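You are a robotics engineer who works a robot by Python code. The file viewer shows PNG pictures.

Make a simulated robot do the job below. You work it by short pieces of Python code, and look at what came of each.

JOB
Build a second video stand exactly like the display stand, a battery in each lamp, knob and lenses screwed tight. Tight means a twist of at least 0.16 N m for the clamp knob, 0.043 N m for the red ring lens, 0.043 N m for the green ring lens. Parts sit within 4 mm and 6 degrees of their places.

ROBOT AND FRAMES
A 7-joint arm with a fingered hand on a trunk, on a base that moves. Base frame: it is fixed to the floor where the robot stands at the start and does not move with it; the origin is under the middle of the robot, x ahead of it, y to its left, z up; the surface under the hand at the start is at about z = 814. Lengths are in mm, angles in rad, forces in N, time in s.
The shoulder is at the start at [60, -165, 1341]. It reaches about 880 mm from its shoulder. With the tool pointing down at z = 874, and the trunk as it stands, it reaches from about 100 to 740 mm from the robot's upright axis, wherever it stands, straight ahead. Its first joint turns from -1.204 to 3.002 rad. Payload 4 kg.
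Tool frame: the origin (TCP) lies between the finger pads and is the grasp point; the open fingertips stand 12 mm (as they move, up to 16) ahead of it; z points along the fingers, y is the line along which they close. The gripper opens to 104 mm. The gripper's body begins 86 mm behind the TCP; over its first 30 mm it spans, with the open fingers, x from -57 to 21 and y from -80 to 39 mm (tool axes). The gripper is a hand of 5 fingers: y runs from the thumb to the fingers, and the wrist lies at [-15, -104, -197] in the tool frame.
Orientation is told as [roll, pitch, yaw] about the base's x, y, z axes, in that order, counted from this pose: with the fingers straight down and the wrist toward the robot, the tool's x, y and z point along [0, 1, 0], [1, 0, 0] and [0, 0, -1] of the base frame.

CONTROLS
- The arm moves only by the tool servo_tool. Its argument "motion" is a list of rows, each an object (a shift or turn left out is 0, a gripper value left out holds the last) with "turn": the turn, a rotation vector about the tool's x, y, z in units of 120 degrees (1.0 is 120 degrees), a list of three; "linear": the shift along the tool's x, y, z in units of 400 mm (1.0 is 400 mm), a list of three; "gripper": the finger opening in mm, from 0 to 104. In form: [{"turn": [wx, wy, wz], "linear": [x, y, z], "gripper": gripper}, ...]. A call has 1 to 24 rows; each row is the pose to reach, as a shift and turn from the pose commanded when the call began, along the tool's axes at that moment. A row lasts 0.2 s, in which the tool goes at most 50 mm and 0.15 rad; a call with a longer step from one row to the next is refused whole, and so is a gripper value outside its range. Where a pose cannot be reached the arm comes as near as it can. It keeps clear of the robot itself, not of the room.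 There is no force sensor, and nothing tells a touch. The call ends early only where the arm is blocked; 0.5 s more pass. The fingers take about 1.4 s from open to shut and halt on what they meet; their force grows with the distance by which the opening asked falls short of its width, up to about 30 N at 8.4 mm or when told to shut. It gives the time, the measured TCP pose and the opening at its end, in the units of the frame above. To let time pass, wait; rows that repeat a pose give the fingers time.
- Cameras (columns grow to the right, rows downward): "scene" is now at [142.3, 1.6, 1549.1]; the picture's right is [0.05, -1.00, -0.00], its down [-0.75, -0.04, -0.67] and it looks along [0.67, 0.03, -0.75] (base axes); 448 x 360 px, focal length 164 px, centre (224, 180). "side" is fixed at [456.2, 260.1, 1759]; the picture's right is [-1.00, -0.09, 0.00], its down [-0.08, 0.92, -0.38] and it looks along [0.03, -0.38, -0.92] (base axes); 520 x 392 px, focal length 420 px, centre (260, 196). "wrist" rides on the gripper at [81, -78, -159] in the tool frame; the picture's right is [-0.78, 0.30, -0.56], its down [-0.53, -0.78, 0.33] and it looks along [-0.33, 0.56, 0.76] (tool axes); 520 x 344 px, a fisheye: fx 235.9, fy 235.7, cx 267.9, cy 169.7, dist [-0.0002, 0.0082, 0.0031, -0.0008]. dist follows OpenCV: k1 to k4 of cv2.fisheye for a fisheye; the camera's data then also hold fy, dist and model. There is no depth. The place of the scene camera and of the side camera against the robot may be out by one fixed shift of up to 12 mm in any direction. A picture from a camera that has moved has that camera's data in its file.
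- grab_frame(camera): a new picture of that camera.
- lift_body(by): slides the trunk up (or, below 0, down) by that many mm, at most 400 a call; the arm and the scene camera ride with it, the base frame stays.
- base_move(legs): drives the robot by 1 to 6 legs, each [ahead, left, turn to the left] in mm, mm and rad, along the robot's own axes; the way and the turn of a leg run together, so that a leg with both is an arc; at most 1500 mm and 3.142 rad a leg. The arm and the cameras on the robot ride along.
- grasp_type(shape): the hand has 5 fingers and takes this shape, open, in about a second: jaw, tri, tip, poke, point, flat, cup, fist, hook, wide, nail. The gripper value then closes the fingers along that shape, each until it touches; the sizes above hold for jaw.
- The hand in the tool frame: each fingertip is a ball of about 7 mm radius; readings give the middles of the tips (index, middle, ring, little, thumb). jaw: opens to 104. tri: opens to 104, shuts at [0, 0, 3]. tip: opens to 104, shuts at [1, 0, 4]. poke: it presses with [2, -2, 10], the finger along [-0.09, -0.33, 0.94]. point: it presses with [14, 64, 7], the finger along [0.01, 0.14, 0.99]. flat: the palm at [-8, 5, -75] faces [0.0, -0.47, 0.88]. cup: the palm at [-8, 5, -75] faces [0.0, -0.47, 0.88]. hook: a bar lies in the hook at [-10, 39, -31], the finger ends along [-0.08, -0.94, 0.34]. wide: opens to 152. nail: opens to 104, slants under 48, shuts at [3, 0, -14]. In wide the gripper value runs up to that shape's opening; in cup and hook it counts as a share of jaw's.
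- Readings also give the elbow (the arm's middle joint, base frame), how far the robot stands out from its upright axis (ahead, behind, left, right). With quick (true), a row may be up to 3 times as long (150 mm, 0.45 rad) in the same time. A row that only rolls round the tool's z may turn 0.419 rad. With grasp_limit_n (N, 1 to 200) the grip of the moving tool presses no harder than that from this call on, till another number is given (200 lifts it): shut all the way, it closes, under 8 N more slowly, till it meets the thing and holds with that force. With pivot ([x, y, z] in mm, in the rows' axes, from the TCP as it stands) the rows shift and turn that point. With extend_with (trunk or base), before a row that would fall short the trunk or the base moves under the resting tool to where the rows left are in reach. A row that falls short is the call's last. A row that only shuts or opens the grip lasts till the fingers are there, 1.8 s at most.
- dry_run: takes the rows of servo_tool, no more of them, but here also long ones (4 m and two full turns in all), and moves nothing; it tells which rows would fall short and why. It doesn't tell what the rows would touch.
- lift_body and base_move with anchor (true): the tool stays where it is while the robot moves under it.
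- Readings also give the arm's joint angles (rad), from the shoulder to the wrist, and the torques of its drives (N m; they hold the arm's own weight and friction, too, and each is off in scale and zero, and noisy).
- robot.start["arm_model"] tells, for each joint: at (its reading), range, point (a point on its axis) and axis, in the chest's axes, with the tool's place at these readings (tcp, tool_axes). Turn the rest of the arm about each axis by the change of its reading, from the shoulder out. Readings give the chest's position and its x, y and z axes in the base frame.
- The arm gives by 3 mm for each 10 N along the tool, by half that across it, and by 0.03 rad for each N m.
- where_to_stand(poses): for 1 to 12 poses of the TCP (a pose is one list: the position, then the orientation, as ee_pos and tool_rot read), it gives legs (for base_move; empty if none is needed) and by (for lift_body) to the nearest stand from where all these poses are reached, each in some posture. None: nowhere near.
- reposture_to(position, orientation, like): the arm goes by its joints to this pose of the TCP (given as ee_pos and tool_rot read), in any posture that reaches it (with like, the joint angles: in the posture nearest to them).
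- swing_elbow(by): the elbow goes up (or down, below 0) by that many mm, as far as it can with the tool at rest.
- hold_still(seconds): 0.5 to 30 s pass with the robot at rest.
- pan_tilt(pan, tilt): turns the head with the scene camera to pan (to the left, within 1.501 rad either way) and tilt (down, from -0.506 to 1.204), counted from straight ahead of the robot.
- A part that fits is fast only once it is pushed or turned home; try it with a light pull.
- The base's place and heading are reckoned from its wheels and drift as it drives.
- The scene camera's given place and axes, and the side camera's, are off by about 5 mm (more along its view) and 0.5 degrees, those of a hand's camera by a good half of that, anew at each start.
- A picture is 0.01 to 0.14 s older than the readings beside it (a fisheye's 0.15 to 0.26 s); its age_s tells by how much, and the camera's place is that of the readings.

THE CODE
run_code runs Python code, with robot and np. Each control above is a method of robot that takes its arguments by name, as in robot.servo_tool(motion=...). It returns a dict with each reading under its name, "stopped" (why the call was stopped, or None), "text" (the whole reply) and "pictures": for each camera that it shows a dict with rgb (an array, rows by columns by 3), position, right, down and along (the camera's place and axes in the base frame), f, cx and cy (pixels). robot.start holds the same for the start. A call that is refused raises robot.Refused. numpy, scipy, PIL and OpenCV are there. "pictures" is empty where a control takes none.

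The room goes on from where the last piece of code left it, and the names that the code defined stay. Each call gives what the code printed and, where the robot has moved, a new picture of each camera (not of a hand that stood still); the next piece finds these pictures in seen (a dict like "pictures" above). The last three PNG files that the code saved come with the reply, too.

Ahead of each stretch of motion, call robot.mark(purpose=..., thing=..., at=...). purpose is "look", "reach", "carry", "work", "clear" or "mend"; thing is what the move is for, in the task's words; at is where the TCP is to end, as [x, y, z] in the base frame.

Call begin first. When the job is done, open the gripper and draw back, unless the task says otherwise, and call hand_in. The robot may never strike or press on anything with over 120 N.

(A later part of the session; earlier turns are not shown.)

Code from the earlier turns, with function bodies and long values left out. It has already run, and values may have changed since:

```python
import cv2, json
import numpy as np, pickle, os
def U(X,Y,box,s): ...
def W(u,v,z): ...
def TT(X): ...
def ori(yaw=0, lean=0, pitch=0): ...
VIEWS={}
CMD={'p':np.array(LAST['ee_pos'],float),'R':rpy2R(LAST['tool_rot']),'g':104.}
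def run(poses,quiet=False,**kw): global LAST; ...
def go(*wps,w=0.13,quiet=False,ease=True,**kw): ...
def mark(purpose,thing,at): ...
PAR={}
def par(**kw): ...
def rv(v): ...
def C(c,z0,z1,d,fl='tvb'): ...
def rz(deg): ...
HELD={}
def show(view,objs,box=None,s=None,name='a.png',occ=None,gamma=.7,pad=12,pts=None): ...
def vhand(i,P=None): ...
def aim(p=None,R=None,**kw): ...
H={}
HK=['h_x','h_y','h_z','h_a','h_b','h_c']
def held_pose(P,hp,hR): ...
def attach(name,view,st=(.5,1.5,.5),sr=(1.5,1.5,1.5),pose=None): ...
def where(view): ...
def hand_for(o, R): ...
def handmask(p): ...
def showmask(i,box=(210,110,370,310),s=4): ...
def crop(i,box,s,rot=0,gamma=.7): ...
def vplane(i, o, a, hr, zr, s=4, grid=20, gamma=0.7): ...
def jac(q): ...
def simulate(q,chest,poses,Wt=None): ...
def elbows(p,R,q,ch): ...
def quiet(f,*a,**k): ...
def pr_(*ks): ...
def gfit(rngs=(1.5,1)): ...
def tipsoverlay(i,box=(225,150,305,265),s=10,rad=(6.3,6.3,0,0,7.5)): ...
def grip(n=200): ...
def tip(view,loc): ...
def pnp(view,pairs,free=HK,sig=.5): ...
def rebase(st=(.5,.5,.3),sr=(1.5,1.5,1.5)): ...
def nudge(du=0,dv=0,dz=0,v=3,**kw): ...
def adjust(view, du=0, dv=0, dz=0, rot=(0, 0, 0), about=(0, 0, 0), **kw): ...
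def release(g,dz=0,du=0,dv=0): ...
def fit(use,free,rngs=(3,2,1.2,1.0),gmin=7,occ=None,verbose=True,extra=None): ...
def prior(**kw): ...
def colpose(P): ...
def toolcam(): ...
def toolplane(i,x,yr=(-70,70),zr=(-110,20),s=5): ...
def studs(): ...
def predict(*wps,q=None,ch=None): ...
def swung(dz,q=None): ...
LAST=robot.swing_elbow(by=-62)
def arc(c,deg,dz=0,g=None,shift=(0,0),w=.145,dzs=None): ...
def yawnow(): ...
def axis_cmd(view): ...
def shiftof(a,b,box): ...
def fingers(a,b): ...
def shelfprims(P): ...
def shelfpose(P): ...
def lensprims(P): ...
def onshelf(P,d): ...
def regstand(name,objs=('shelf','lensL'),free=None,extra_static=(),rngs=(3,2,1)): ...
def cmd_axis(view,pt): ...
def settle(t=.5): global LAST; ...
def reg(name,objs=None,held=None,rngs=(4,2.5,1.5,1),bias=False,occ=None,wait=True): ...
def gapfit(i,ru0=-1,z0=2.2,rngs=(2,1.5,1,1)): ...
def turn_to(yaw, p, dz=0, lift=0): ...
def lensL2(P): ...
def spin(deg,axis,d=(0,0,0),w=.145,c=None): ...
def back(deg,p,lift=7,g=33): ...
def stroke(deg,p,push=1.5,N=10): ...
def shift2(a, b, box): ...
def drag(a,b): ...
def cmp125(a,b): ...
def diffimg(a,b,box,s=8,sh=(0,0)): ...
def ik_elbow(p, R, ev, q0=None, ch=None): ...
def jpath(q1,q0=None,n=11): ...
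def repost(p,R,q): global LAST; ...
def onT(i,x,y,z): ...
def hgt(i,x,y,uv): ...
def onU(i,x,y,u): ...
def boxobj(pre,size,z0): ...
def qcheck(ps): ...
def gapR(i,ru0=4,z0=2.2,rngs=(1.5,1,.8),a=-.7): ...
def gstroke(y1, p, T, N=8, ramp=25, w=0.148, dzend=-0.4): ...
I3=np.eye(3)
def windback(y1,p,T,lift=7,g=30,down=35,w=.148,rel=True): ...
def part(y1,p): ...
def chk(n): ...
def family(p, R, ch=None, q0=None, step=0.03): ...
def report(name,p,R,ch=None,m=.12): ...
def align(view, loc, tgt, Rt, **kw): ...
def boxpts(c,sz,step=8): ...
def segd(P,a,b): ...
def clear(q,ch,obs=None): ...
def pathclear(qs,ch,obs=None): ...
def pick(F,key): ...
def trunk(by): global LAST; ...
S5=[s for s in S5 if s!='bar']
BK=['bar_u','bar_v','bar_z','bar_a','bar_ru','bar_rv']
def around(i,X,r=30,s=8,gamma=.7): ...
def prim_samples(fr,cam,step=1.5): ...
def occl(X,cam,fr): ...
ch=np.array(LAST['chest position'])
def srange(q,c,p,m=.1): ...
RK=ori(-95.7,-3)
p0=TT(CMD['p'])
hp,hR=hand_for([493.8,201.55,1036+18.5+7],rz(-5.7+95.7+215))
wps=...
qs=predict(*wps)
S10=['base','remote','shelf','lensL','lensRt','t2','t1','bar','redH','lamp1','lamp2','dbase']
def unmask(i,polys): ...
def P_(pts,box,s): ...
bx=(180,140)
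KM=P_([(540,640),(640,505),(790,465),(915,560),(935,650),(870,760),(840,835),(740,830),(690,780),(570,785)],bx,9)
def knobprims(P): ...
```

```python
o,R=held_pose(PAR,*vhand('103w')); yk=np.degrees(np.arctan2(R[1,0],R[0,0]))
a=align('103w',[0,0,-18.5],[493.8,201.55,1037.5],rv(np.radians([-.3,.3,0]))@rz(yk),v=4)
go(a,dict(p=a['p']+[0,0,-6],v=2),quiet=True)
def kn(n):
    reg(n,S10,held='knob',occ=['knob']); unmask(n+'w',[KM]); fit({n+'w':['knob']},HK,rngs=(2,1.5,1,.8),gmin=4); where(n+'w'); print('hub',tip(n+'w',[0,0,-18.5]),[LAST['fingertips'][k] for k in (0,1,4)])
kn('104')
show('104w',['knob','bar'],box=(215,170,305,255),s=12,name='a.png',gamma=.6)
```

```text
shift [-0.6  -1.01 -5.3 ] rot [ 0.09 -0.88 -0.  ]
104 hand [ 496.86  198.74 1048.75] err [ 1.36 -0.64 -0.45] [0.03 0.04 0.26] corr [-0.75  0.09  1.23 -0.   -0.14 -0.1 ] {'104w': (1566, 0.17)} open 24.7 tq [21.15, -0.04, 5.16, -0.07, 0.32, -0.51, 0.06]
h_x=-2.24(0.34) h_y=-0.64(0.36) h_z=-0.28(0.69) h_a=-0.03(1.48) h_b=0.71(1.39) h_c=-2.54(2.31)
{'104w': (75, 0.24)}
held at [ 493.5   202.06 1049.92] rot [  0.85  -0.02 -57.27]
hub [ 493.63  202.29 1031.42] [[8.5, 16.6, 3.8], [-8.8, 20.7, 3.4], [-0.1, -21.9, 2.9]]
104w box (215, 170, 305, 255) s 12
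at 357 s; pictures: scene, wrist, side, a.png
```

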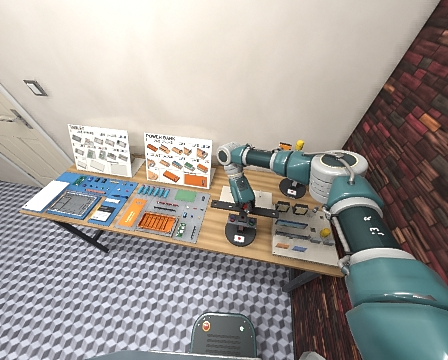

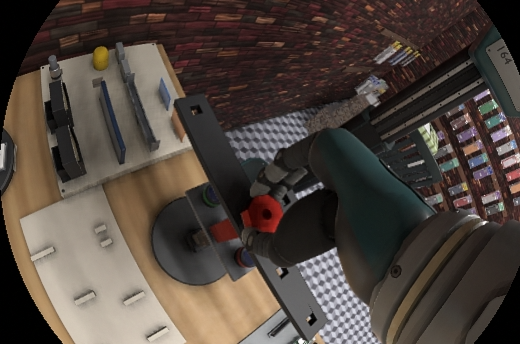

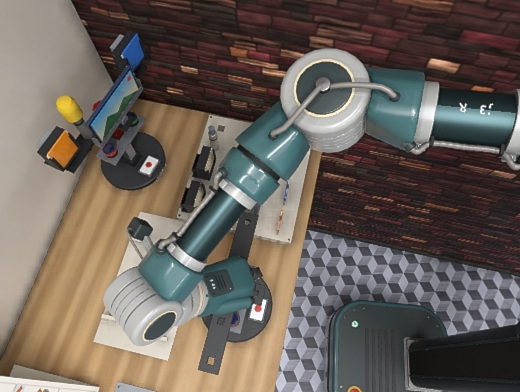

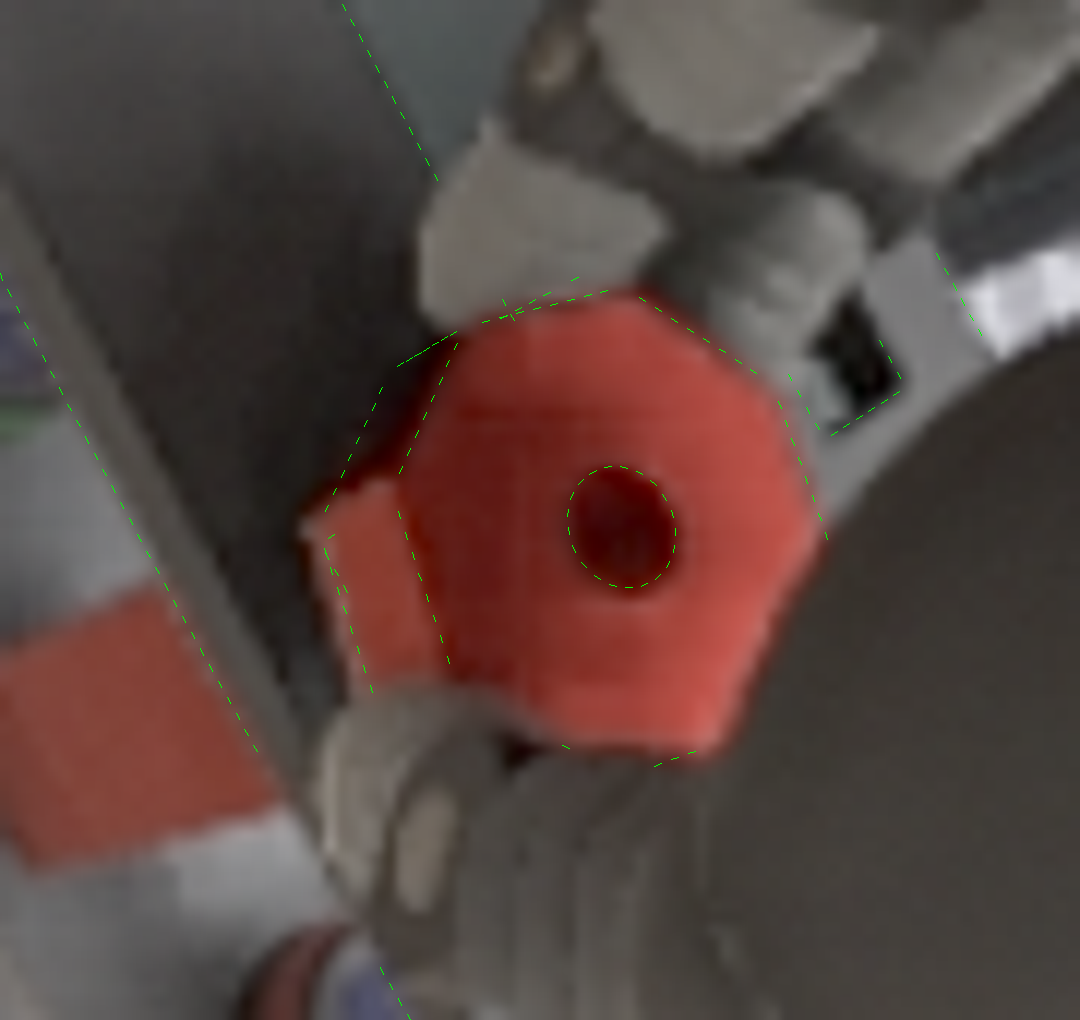

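```python
nudge(0,-.4,-4.6,v=2,quiet=True)
kn('105')
```

```text
105 hand [ 496.48  198.29 1044.77] err [ 0.99 -0.69  0.17] [-0.01  0.02  0.27] corr [-0.55  0.05  1.07 -0.03 -0.18 -0.03] {'105w': (1542, 0.17)} open 23.4 tq [21.03, -0.43, 5.27, -0.24, 0.2, -0.39, 0.07]
h_x=-1.83(0.35) h_y=-0.94(0.40) h_z=-0.23(0.72) h_a=-0.77(1.50) h_b=-0.34(1.45) h_c=-4.48(2.26)
{'105w': (66, 0.26)}
held at [ 493.6   201.45 1045.91] rot [ -0.36  -0.69 -59.22]
hub [ 493.73  201.25 1027.41] [[8.5, 16.6, 3.8], [-8.8, 20.7, 3.4], [-0.3, -21.9, 3.0]]
at 358 s; pictures: scene, wrist, side
```

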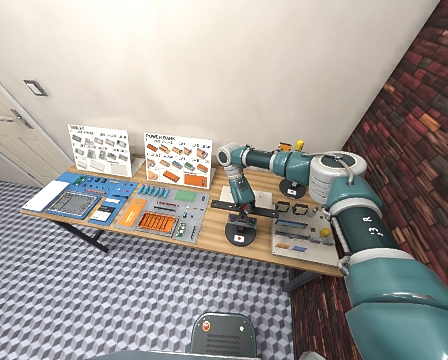

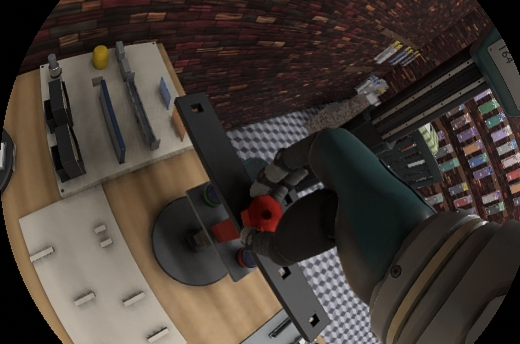

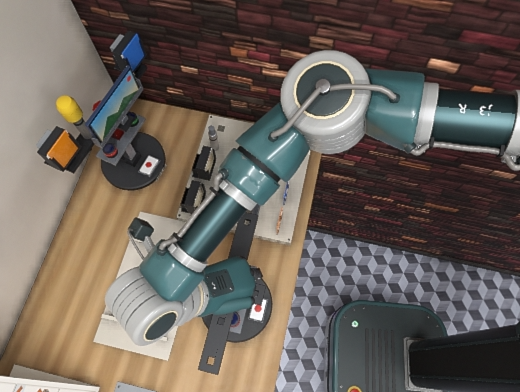

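```python
mark('work','clamp knob',W(494,201.5,1042))
AX=np.array([0,0,1.])
c=CMD['p']+CMD['R']@(H['o']+np.array([PAR[k] for k in HK[:3]]))
ps=spin(-240,AX,d=(.3,-.2,-.8),c=c); ps=[(p-np.array([0,0,.9*min(1,(i+1)/2)]),R,g) for i,(p,R,g) in enumerate(ps)]
qcheck(ps); run(ps,quiet=True)
kn('106'); print(yawnow(),LAST['joint angles'])
show('106w',['knob','bar'],box=(205,160,305,255),s=11,name='a.png',gamma=.6)
```

```text
margins [1.58 0.65 0.73 0.51 0.8  0.18 0.36] elbow v -169.0
106 hand [ 494.56  205.93 1043.58] err [ 0.32 -0.1   0.69] [-0.06  0.02 -0.06] corr [-0.87  0.11  0.52 -0.02  0.03 -0.16] {'106w': (1125, 0.2)} open 25.6 tq [13.82, 1.69, 4.06, 3.25, 0.22, -0.51, -0.03]
h_x=-2.29(0.33) h_y=-0.28(0.38) h_z=-0.30(0.69) h_a=-1.61(1.41) h_b=0.86(1.24) h_c=-4.74(2.08)
{'106w': (81, 0.21)}
held at [ 493.64  201.17 1044.77] rot [-1.04 -0.01 60.2 ]
hub [ 493.8   200.9  1026.27] [[8.7, 16.7, 3.8], [-8.9, 20.9, 2.4], [1.1, -20.8, 2.8]]
-24.88045055059675 [1.077, 0.581, -1.525, 1.937, 0.485, -1.691, 1.941]
106w box (205, 160, 305, 255) s 11
at 366 s; pictures: scene, wrist, side, a.png
```

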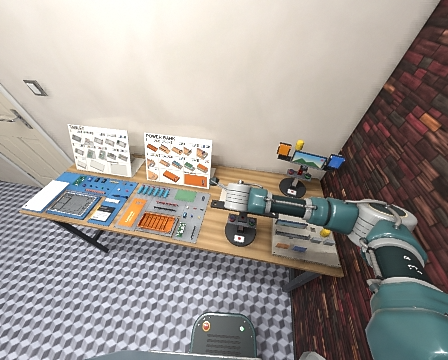

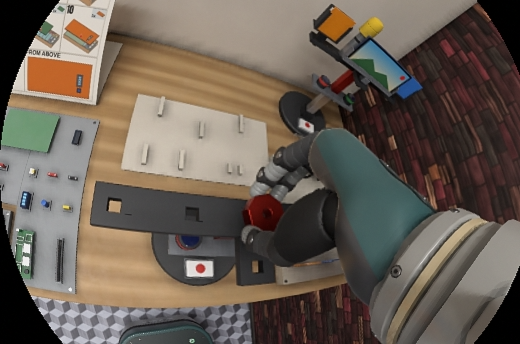

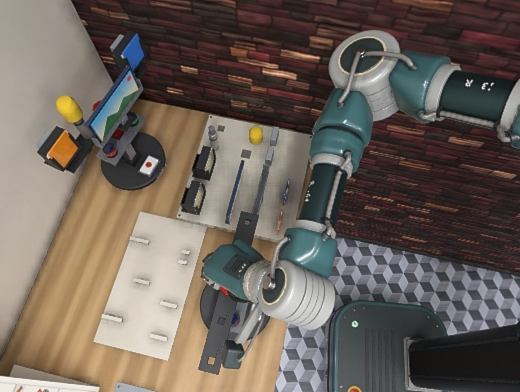

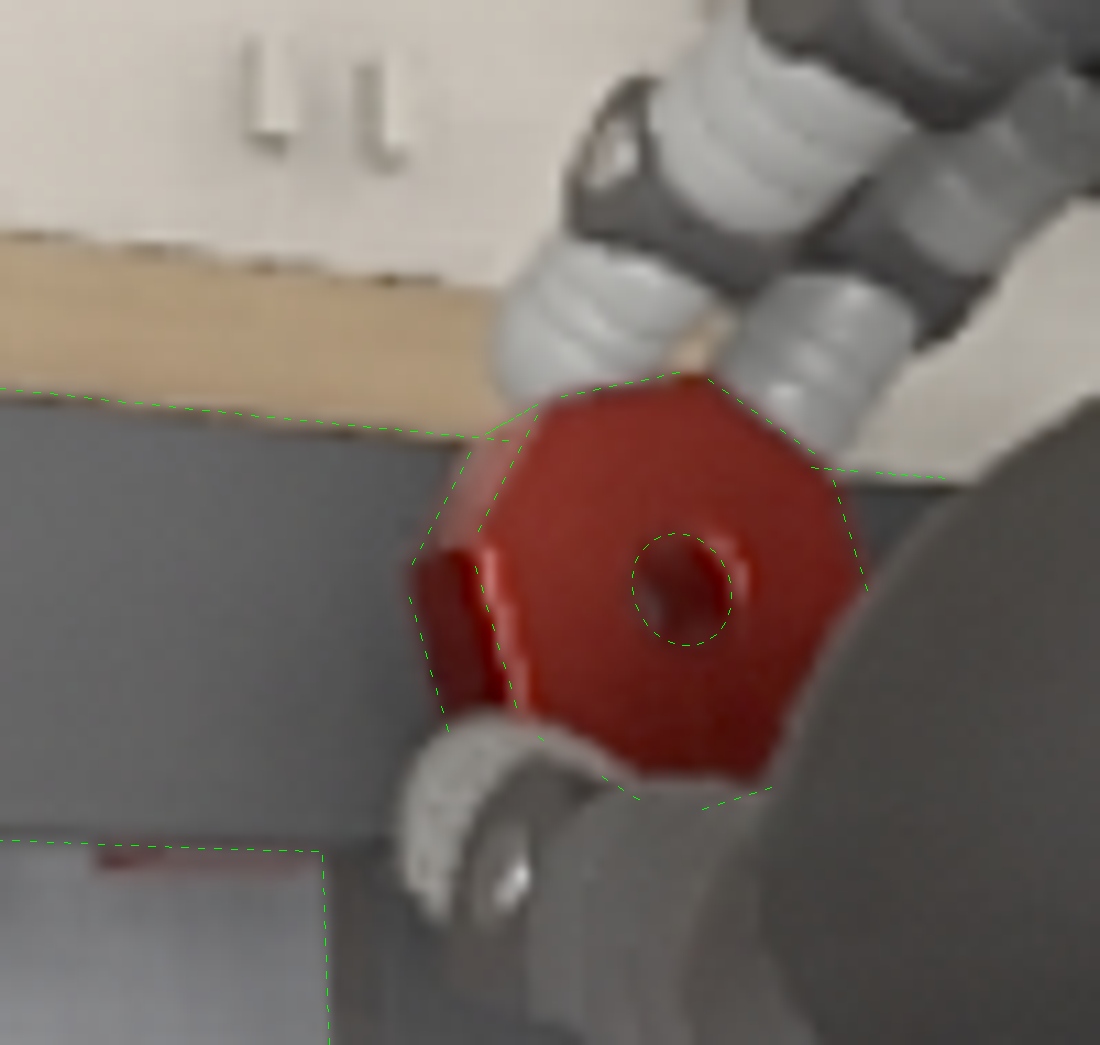

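```python
HELD.clear()
windback(195,(492.7,202.3,1043.3),I3,lift=0,g=43)
par(k_u=(493.8,.35),k_v=(201.55,.35),k_z=(1044.8,2),k_a=(15,10))
def kfree(n):
    reg(n,S10,occ=['knob']); unmask(n+'w',[KM]); fit({n+'w':['knob']},['k_u','k_v','k_z','k_a'],rngs=(2,1.5,1,.8),gmin=4); fit({n+'w':['bar']},BK,rngs=(2,1),occ=['knob']); print([LAST['fingertips'][k] for k in (0,1,4)])
kfree('107')
show('107w',['knob','bar'],box=(205,160,305,255),s=11,name='a.png',gamma=.6)
```

```text
107 hand [ 494.31  201.62 1043.4 ] err [ 1.61 -0.68  0.1 ] [ 0.19 -0.01 -0.15] corr [-0.81  0.12 -0.04  0.03 -0.1  -0.15] {'107w': (1233, 0.16)} open 43.2 tq [19.97, -0.39, 5.01, -0.08, 0.64, -0.47, 0.08]
k_u=493.82(0.27) k_v=201.77(0.19) k_z=1045.45(0.48) k_a=14.82(2.00)
{'107w': (114, 0.3)}
bar_u=493.45(0.13) bar_v=201.65(0.20) bar_z=1024.23(0.24) bar_a=-0.42(0.11) bar_ru=0.20(0.19) bar_rv=0.26(0.74)
{'107w': (398, 0.15)}
[[9.4, 29.1, 4.1], [-8.2, 27.8, 4.1], [-0.2, -29.5, 3.9]]
107w box (205, 160, 305, 255) s 11
at 374 s; pictures: scene, wrist, side, a.png
```

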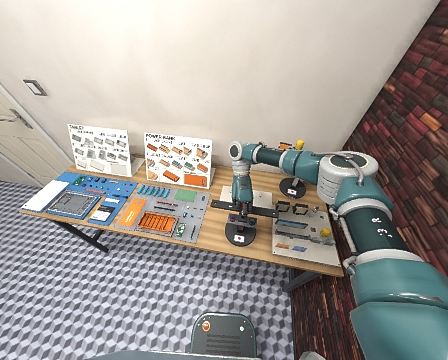

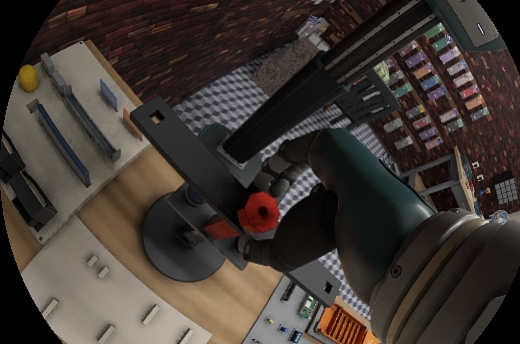

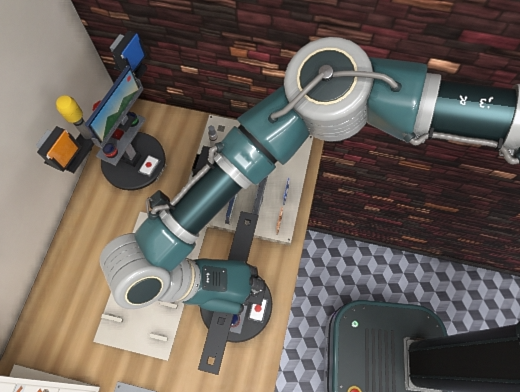

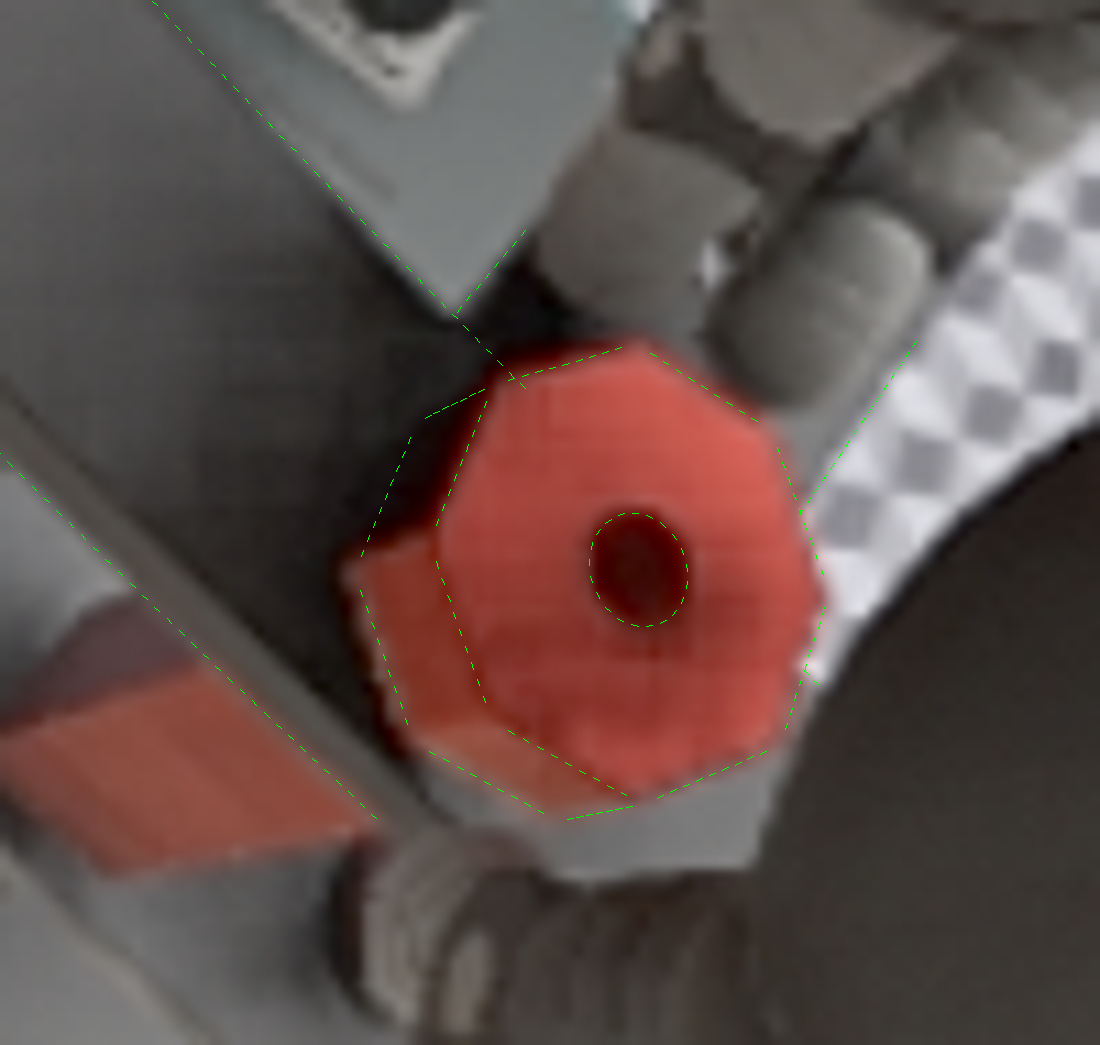

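```python
nudge(-.4,0,0,quiet=True) if 0 else None
gstroke(-30,[(492.4,202.3,1043.0),(493.5,201.6,1042.2)],I3,N=10)
PAR['k_a']=15; prior(k_a=(15,15))
kfree('108')
show('108w',['knob','bar'],box=(205,160,305,255),s=11,name='a.png',gamma=.6)
```

```text
[[9.1, 20.4, 4.5], [-8.6, 20.8, 3.8], [-0.4, -22.4, 3.9]] -> [[7.2, 20.8, 3.6], [-9.3, 19.3, 4.4], [-0.7, -22.6, 3.1]]
108 hand [ 492.85  201.37 1042.64] err [-0.65 -0.23  0.44] [-0.01  0.1  -0.  ] corr [-0.26 -0.23  0.57 -0.02 -0.08  0.  ] {'108w': (1225, 0.2)} open 28.4 tq [15.88, -0.73, 5.51, 2.4, -0.36, 0.11, 0.08]
k_u=493.60(0.17) k_v=201.59(0.30) k_z=1044.36(0.52) k_a=19.65(2.04)
{'108w': (98, 0.24)}
bar_u=493.36(0.10) bar_v=201.95(0.09) bar_z=1025.01(0.42) bar_a=-0.24(0.07) bar_ru=0.67(0.38) bar_rv=-0.20(0.52)
{'108w': (392, 0.19)}
[[7.2, 20.8, 3.6], [-9.3, 19.3, 4.4], [-0.7, -22.6, 3.1]]
108w box (205, 160, 305, 255) s 11
at 383 s; pictures: scene, wrist, side, a.png
```

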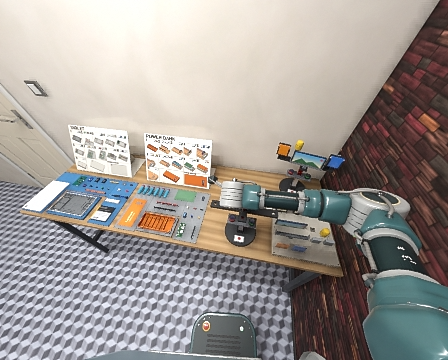

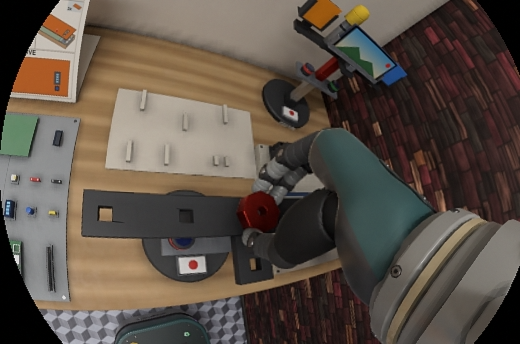

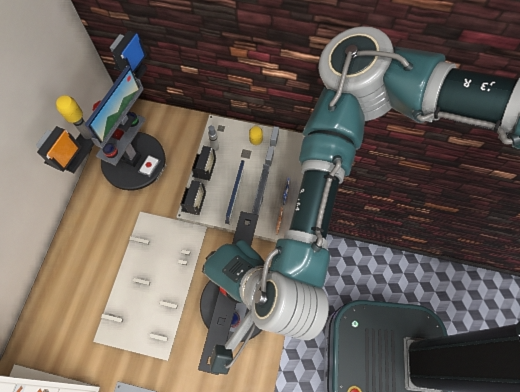

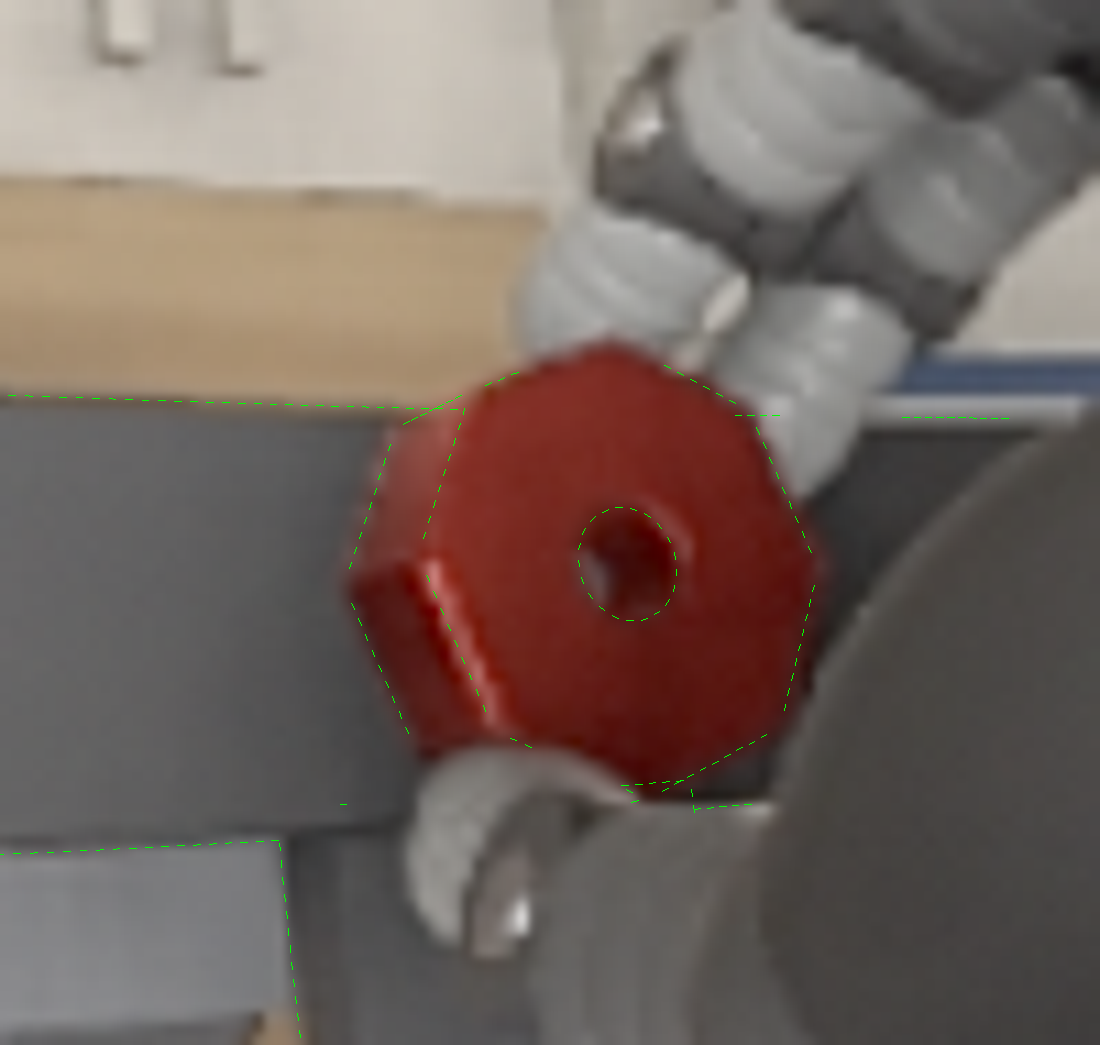

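```python
windback(199.5,(492.3,202.3,1042.3),I3,lift=0,g=43)
gstroke(-30,[(492.4,202.3,1042.1),(494.0,201.7,1041.3)],I3,N=10)
PAR['k_a']=17; kfree('109')
show('109w',['knob','bar'],box=(205,160,305,255),s=11,name='a.png',gamma=.6)
```

```text
[[9.0, 19.3, 3.8], [-9.5, 20.7, 3.8], [-0.8, -22.7, 2.0]] -> [[9.1, 19.0, 3.8], [-8.8, 19.2, 3.0], [-1.3, -22.4, 3.0]]
109 hand [ 493.68  201.32 1041.73] err [-0.32 -0.38  0.43] [ 0.07 -0.1   0.22] corr [-0.24  0.22  0.22  0.07 -0.01  0.02] {'109w': (1244, 0.17)} open 27.5 tq [16.71, -0.59, 5.76, 1.97, -0.55, 0.24, 0.08]
k_u=493.67(0.18) k_v=201.61(0.30) k_z=1043.82(0.52) k_a=21.28(2.20)
{'109w': (93, 0.25)}
bar_u=493.40(0.10) bar_v=201.95(0.10) bar_z=1024.78(0.42) bar_a=-0.27(0.07) bar_ru=0.51(0.37) bar_rv=0.38(0.51)
{'109w': (399, 0.17)}
[[9.6, 20.3, 3.6], [-9.2, 20.4, 3.1], [-0.4, -22.3, 2.4]]
109w box (205, 160, 305, 255) s 11
at 400 s; pictures: scene, wrist, side, a.png
```

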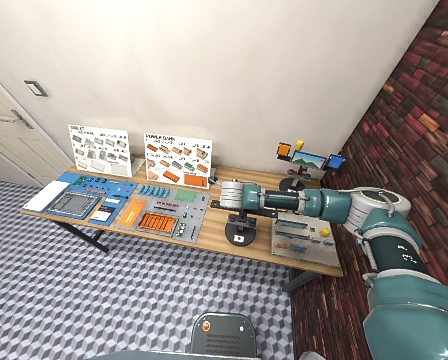

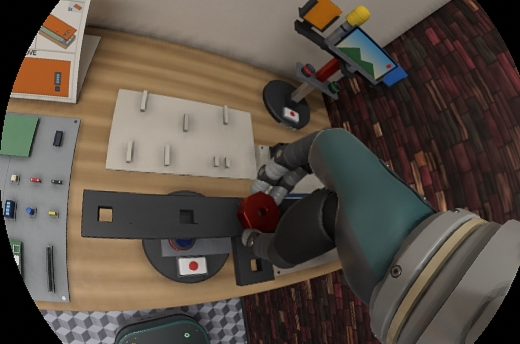

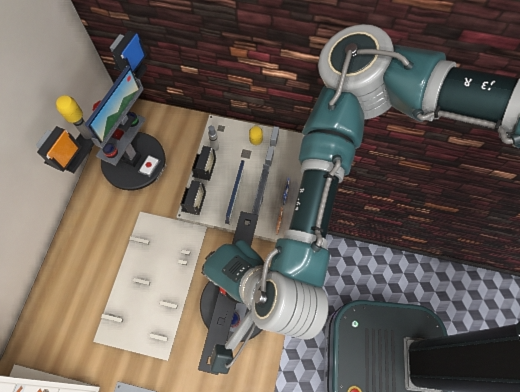

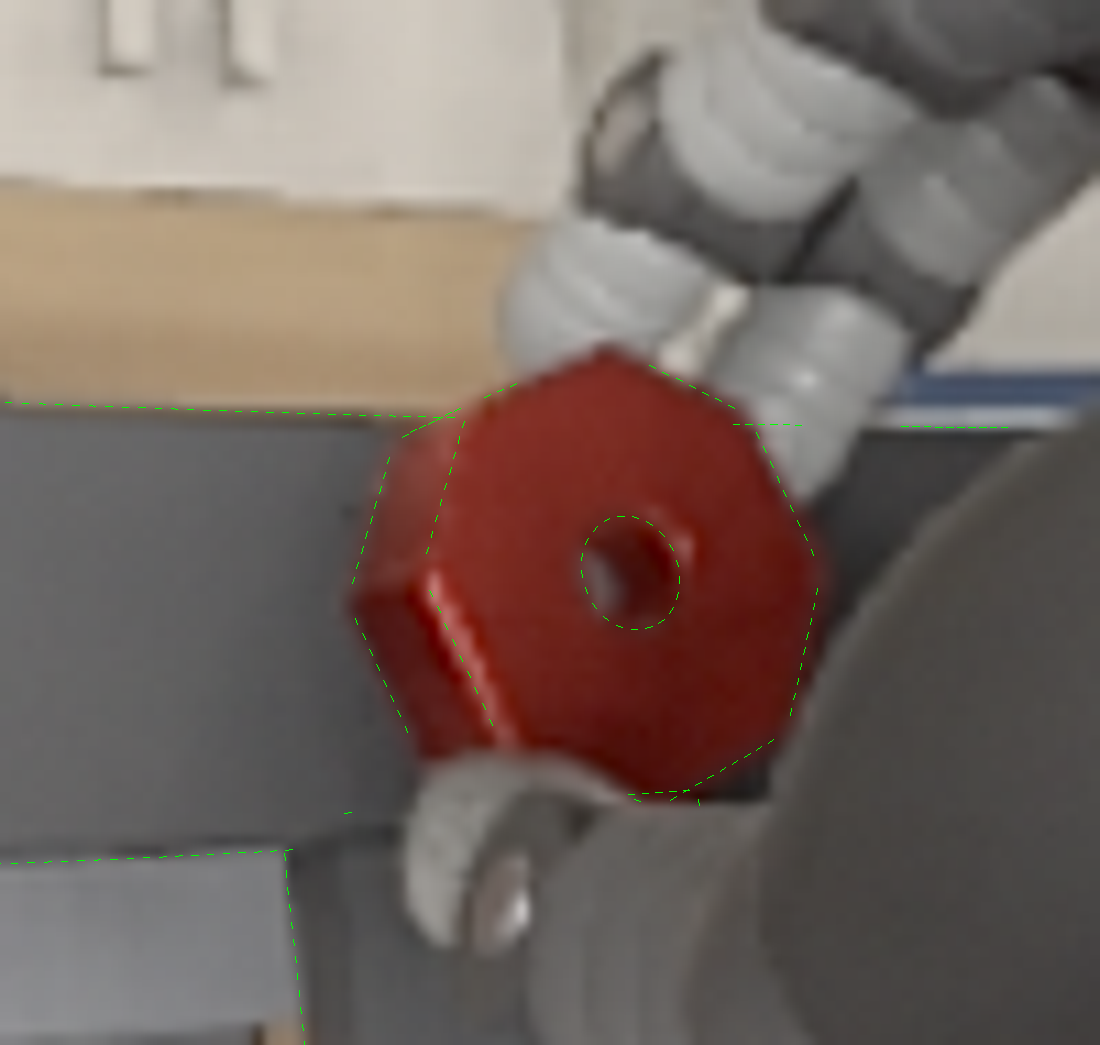

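```python
windback(201,(492.3,202.3,1041.7),I3,lift=0,g=43)
def klag(n,guess=4):
    y=yawnow(); a=y+guess; par(k_a=(a,25)); kfree(n); print('yaw',round(y,1),'lag',round(PAR['k_a']-y,1))
gstroke(125,[(492.4,202.3,1041.6),(492.7,202.4,1041.3)],I3,N=16)
klag('110')
show('110w',['knob','bar'],box=(205,160,305,255),s=11,name='a.png',gamma=.6)
```

```text
[[9.0, 21.2, 4.4], [-9.5, 20.9, 3.4], [0.0, -21.7, 2.7]] -> [[9.0, 21.2, 4.4], [-9.2, 20.2, 3.7], [0.0, -21.7, 2.7]]
110 hand [ 494.48  201.65 1040.83] err [ 1.78 -0.75 -0.47] [-0.01  0.13  0.07] corr [-0.18 -0.07  0.19 -0.12 -0.07  0.02] {'110w': (923, 0.16)} open 26.9 tq [18.82, 0.49, 6.14, 0.68, 1.02, -0.34, 0.13]
k_u=493.41(0.13) k_v=201.61(0.30) k_z=1044.58(0.49) k_a=128.83(1.88)
{'110w': (102, 0.22)}
bar_u=493.42(0.10) bar_v=201.98(0.12) bar_z=1024.93(0.25) bar_a=-0.29(0.06) bar_ru=-0.24(0.29) bar_rv=0.26(0.48)
{'110w': (365, 0.16)}
[[9.0, 21.2, 4.4], [-9.7, 20.8, 3.5], [0.0, -21.7, 2.7]]
yaw 125.0 lag 3.8
110w box (205, 160, 305, 255) s 11
at 412 s; pictures: scene, wrist, side, a.png
```

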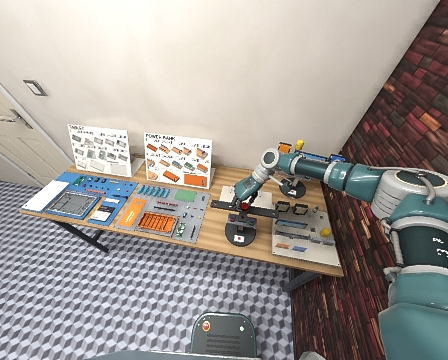

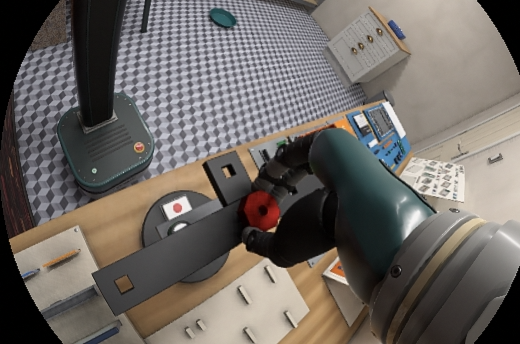

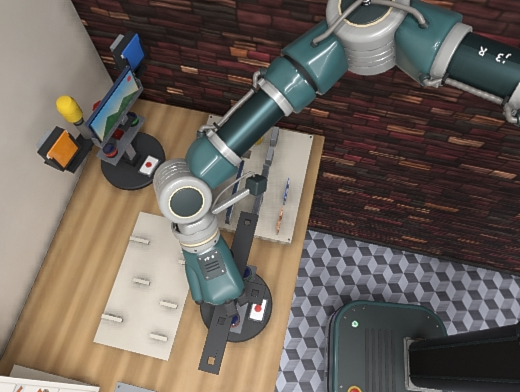

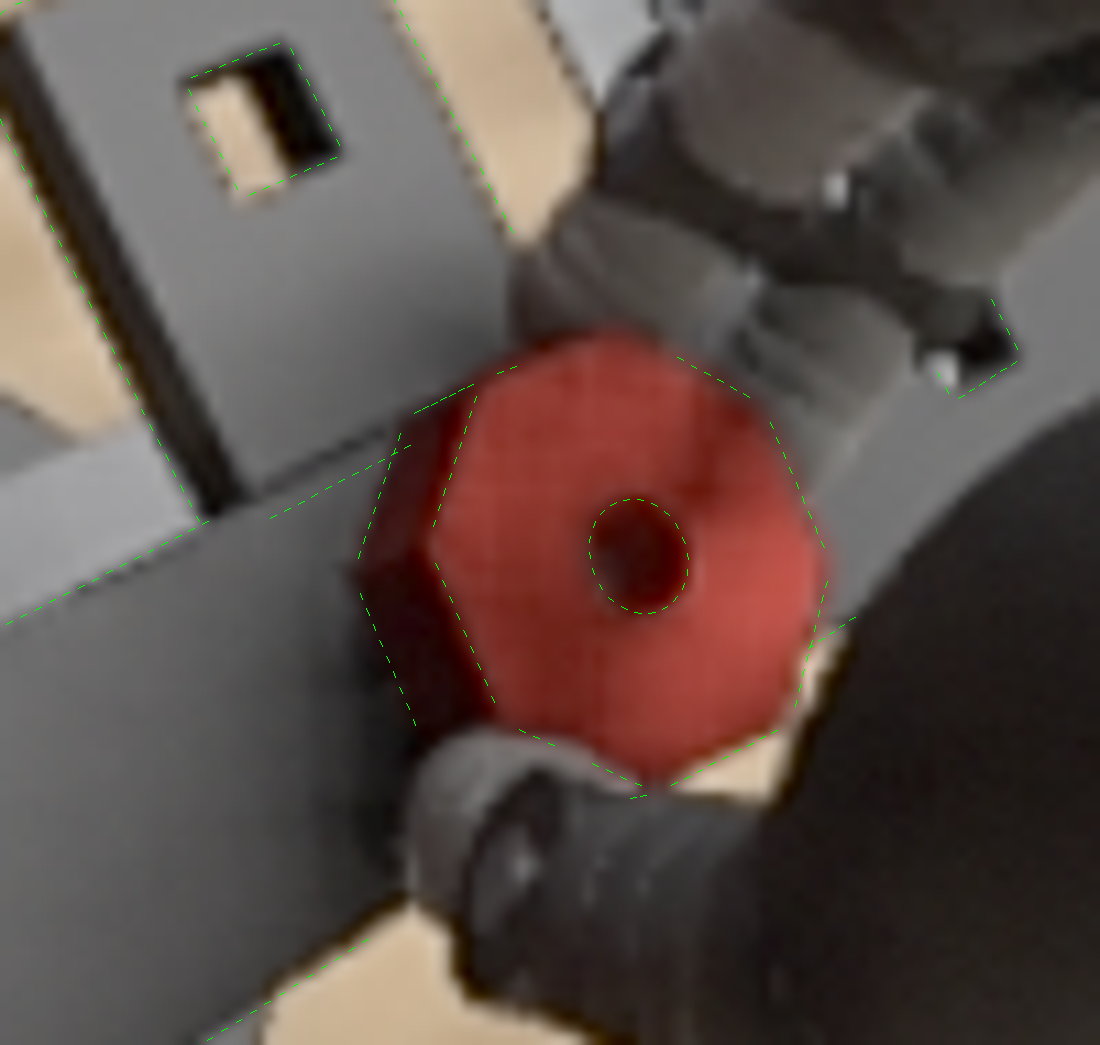

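```python
part(50,(493.0,202.3,1041.0)); klag('111'); print(TT(LAST['elbow']))
show('111w',['knob','bar'],box=(205,160,305,255),s=9,name='a.png',gamma=.6)
```

```text
111 hand [ 493.87  201.12 1040.78] err [ 0.87 -1.18 -0.22] [0.16 0.09 0.14] corr [ 0.28  0.31  0.08 -0.05 -0.01 -0.05] {'111w': (1350, 0.16)} open 27.7 tq [15.86, -0.27, 7.13, 1.92, 0.02, 0.98, 0.15]
k_u=493.57(0.30) k_v=201.88(0.12) k_z=1043.34(0.49) k_a=57.06(1.59)
{'111w': (104, 0.18)}
bar_u=493.38(0.12) bar_v=201.92(0.09) bar_z=1024.94(0.20) bar_a=-0.20(0.07) bar_ru=-0.04(0.10) bar_rv=0.38(0.39)
{'111w': (529, 0.15)}
[[9.2, 20.6, 4.3], [-8.5, 19.8, 3.0], [0.6, -22.5, 2.7]]
yaw 50.0 lag 7.1
[ 334.71 -159.25 1381.  ]
111w box (205, 160, 305, 255) s 9
at 416 s; pictures: scene, wrist, side, a.png
```

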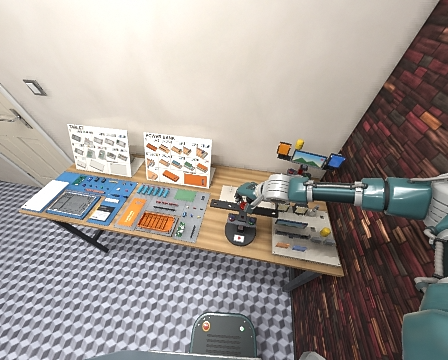

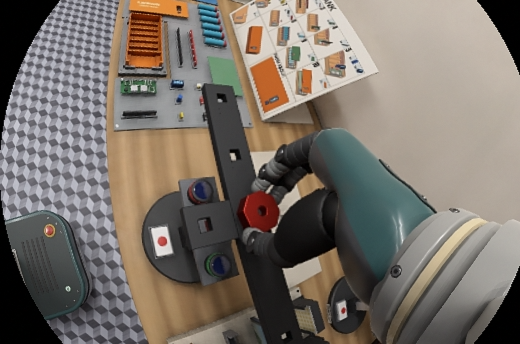

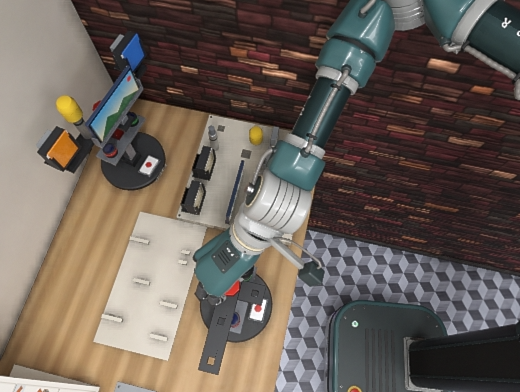

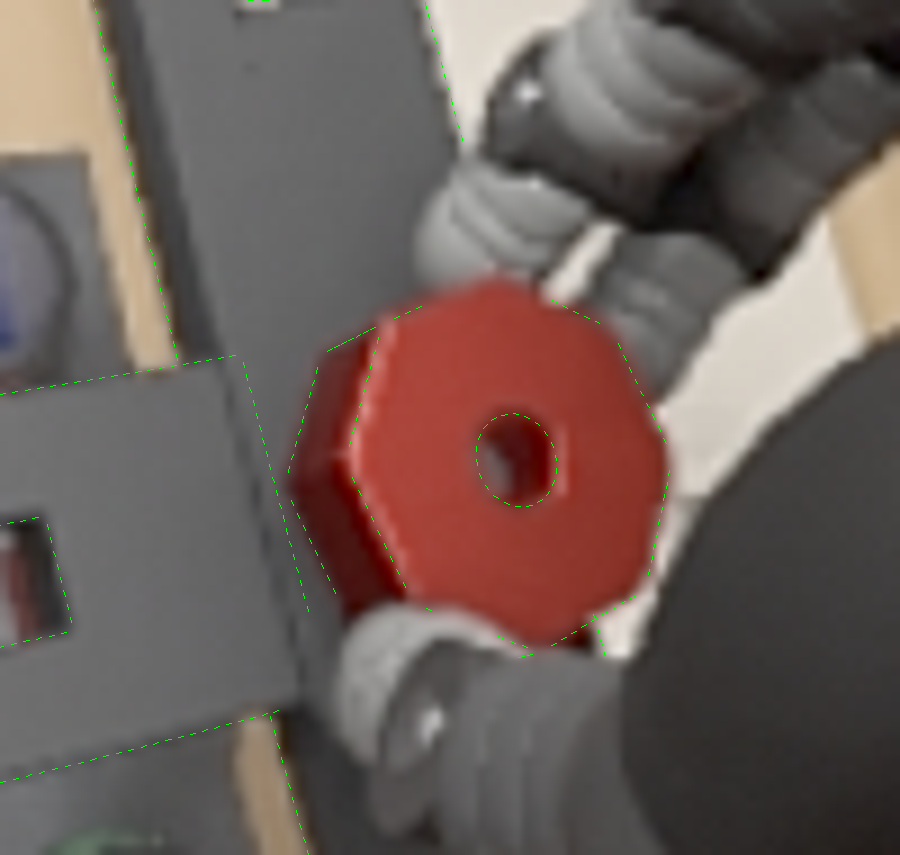

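```python
part(5,(493.4,202.2,1040.8)); klag('112',8)
show('112w',['knob','bar'],box=(205,160,305,255),s=9,name='a.png',gamma=.6)
```

```text
112 hand [ 492.93  200.73 1040.67] err [-0.47 -1.47 -0.13] [ 0.1   0.17 -0.  ] corr [-0.1   0.47 -0.26  0.06 -0.04 -0.02] {'112w': (1123, 0.13)} open 26.5 tq [16.94, -0.85, 7.08, 2.7, -0.69, 0.62, 0.21]
k_u=493.82(0.25) k_v=201.87(0.21) k_z=1043.11(0.50) k_a=12.68(1.62)
{'112w': (105, 0.21)}
bar_u=493.43(0.09) bar_v=201.92(0.09) bar_z=1024.77(0.17) bar_a=-0.29(0.07) bar_ru=-0.11(0.11) bar_rv=0.31(0.40)
{'112w': (464, 0.09)}
[[9.2, 20.6, 4.3], [-10.0, 18.7, 3.8], [0.1, -21.2, 2.3]]
yaw 5.0 lag 7.7
112w box (205, 160, 305, 255) s 9
at 418 s; pictures: scene, wrist, side, a.png
```

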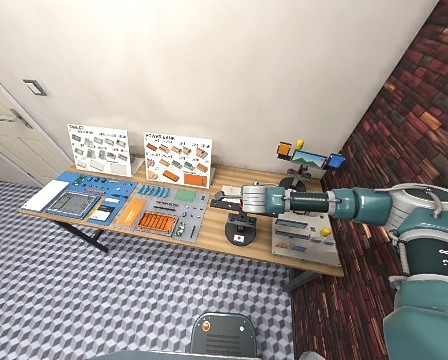

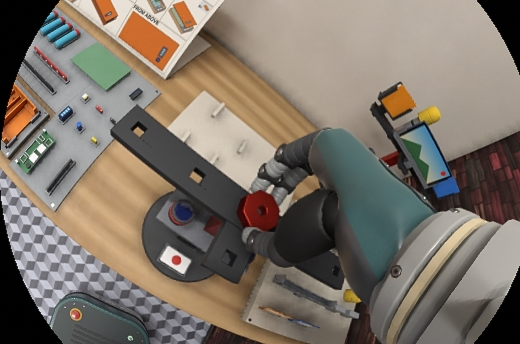

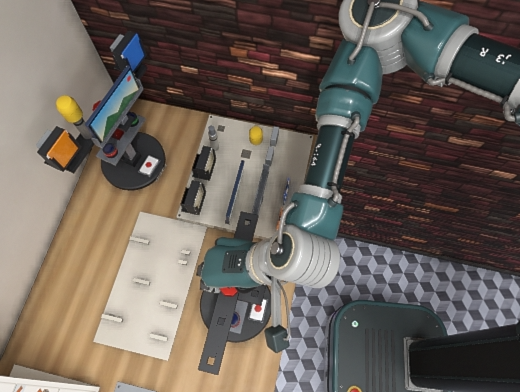

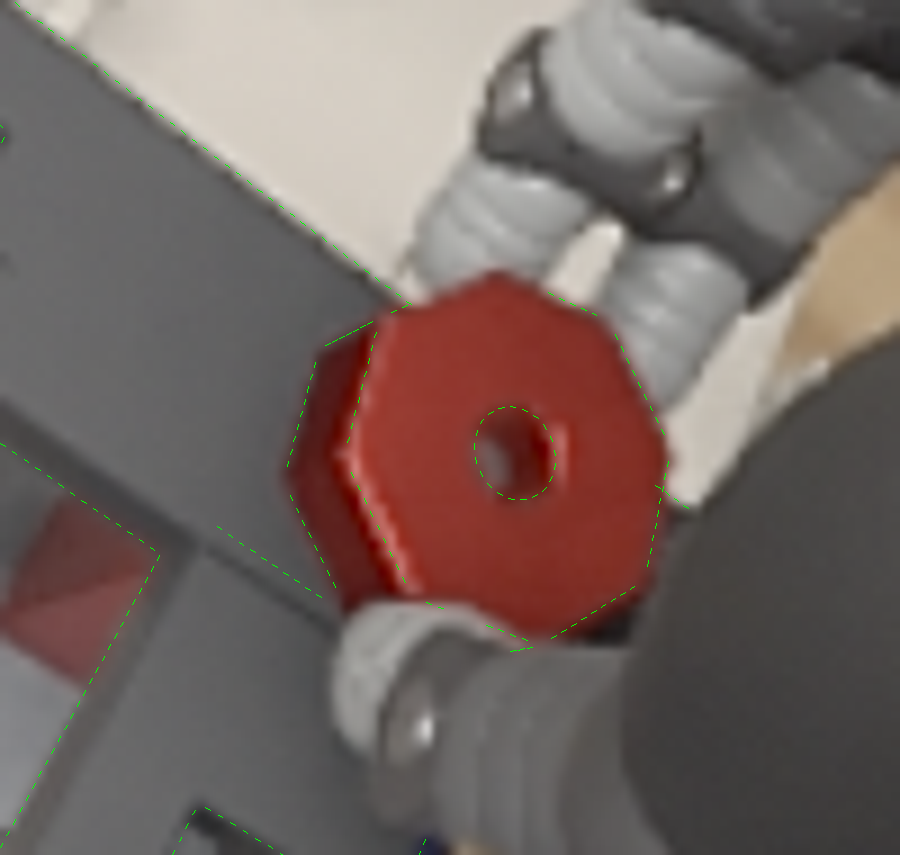

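```python
part(-33,(494.0,202.2,1040.6)); klag('113',8); print(LAST['joint angles'])
show('113w',['knob','bar'],box=(205,160,305,255),s=9,name='a.png',gamma=.6)
```

```text
113 hand [ 492.62  201.33 1040.5 ] err [-1.38 -0.87 -0.1 ] [ 0.15 -0.14  0.19] corr [ 0.01  0.47  0.79  0.08  0.05 -0.06] {'113w': (1220, 0.18)} open 27.3 tq [18.44, -0.36, 6.83, 1.59, -1.17, 0.01, 0.21]
k_u=493.68(0.17) k_v=201.65(0.30) k_z=1043.22(0.51) k_a=-23.71(1.96)
{'113w': (100, 0.24)}
bar_u=493.36(0.10) bar_v=201.81(0.09) bar_z=1024.87(0.42) bar_a=-0.19(0.07) bar_ru=0.99(0.38) bar_rv=-0.15(0.51)
{'113w': (394, 0.17)}
[[9.2, 20.6, 4.3], [-8.7, 19.4, 3.1], [-1.4, -21.1, 2.2]]
yaw -33.0 lag 9.3
[1.199, 0.518, -1.653, 1.876, 0.625, -1.763, 2.105]
113w box (205, 160, 305, 255) s 9
at 420 s; pictures: scene, wrist, side, a.png
```

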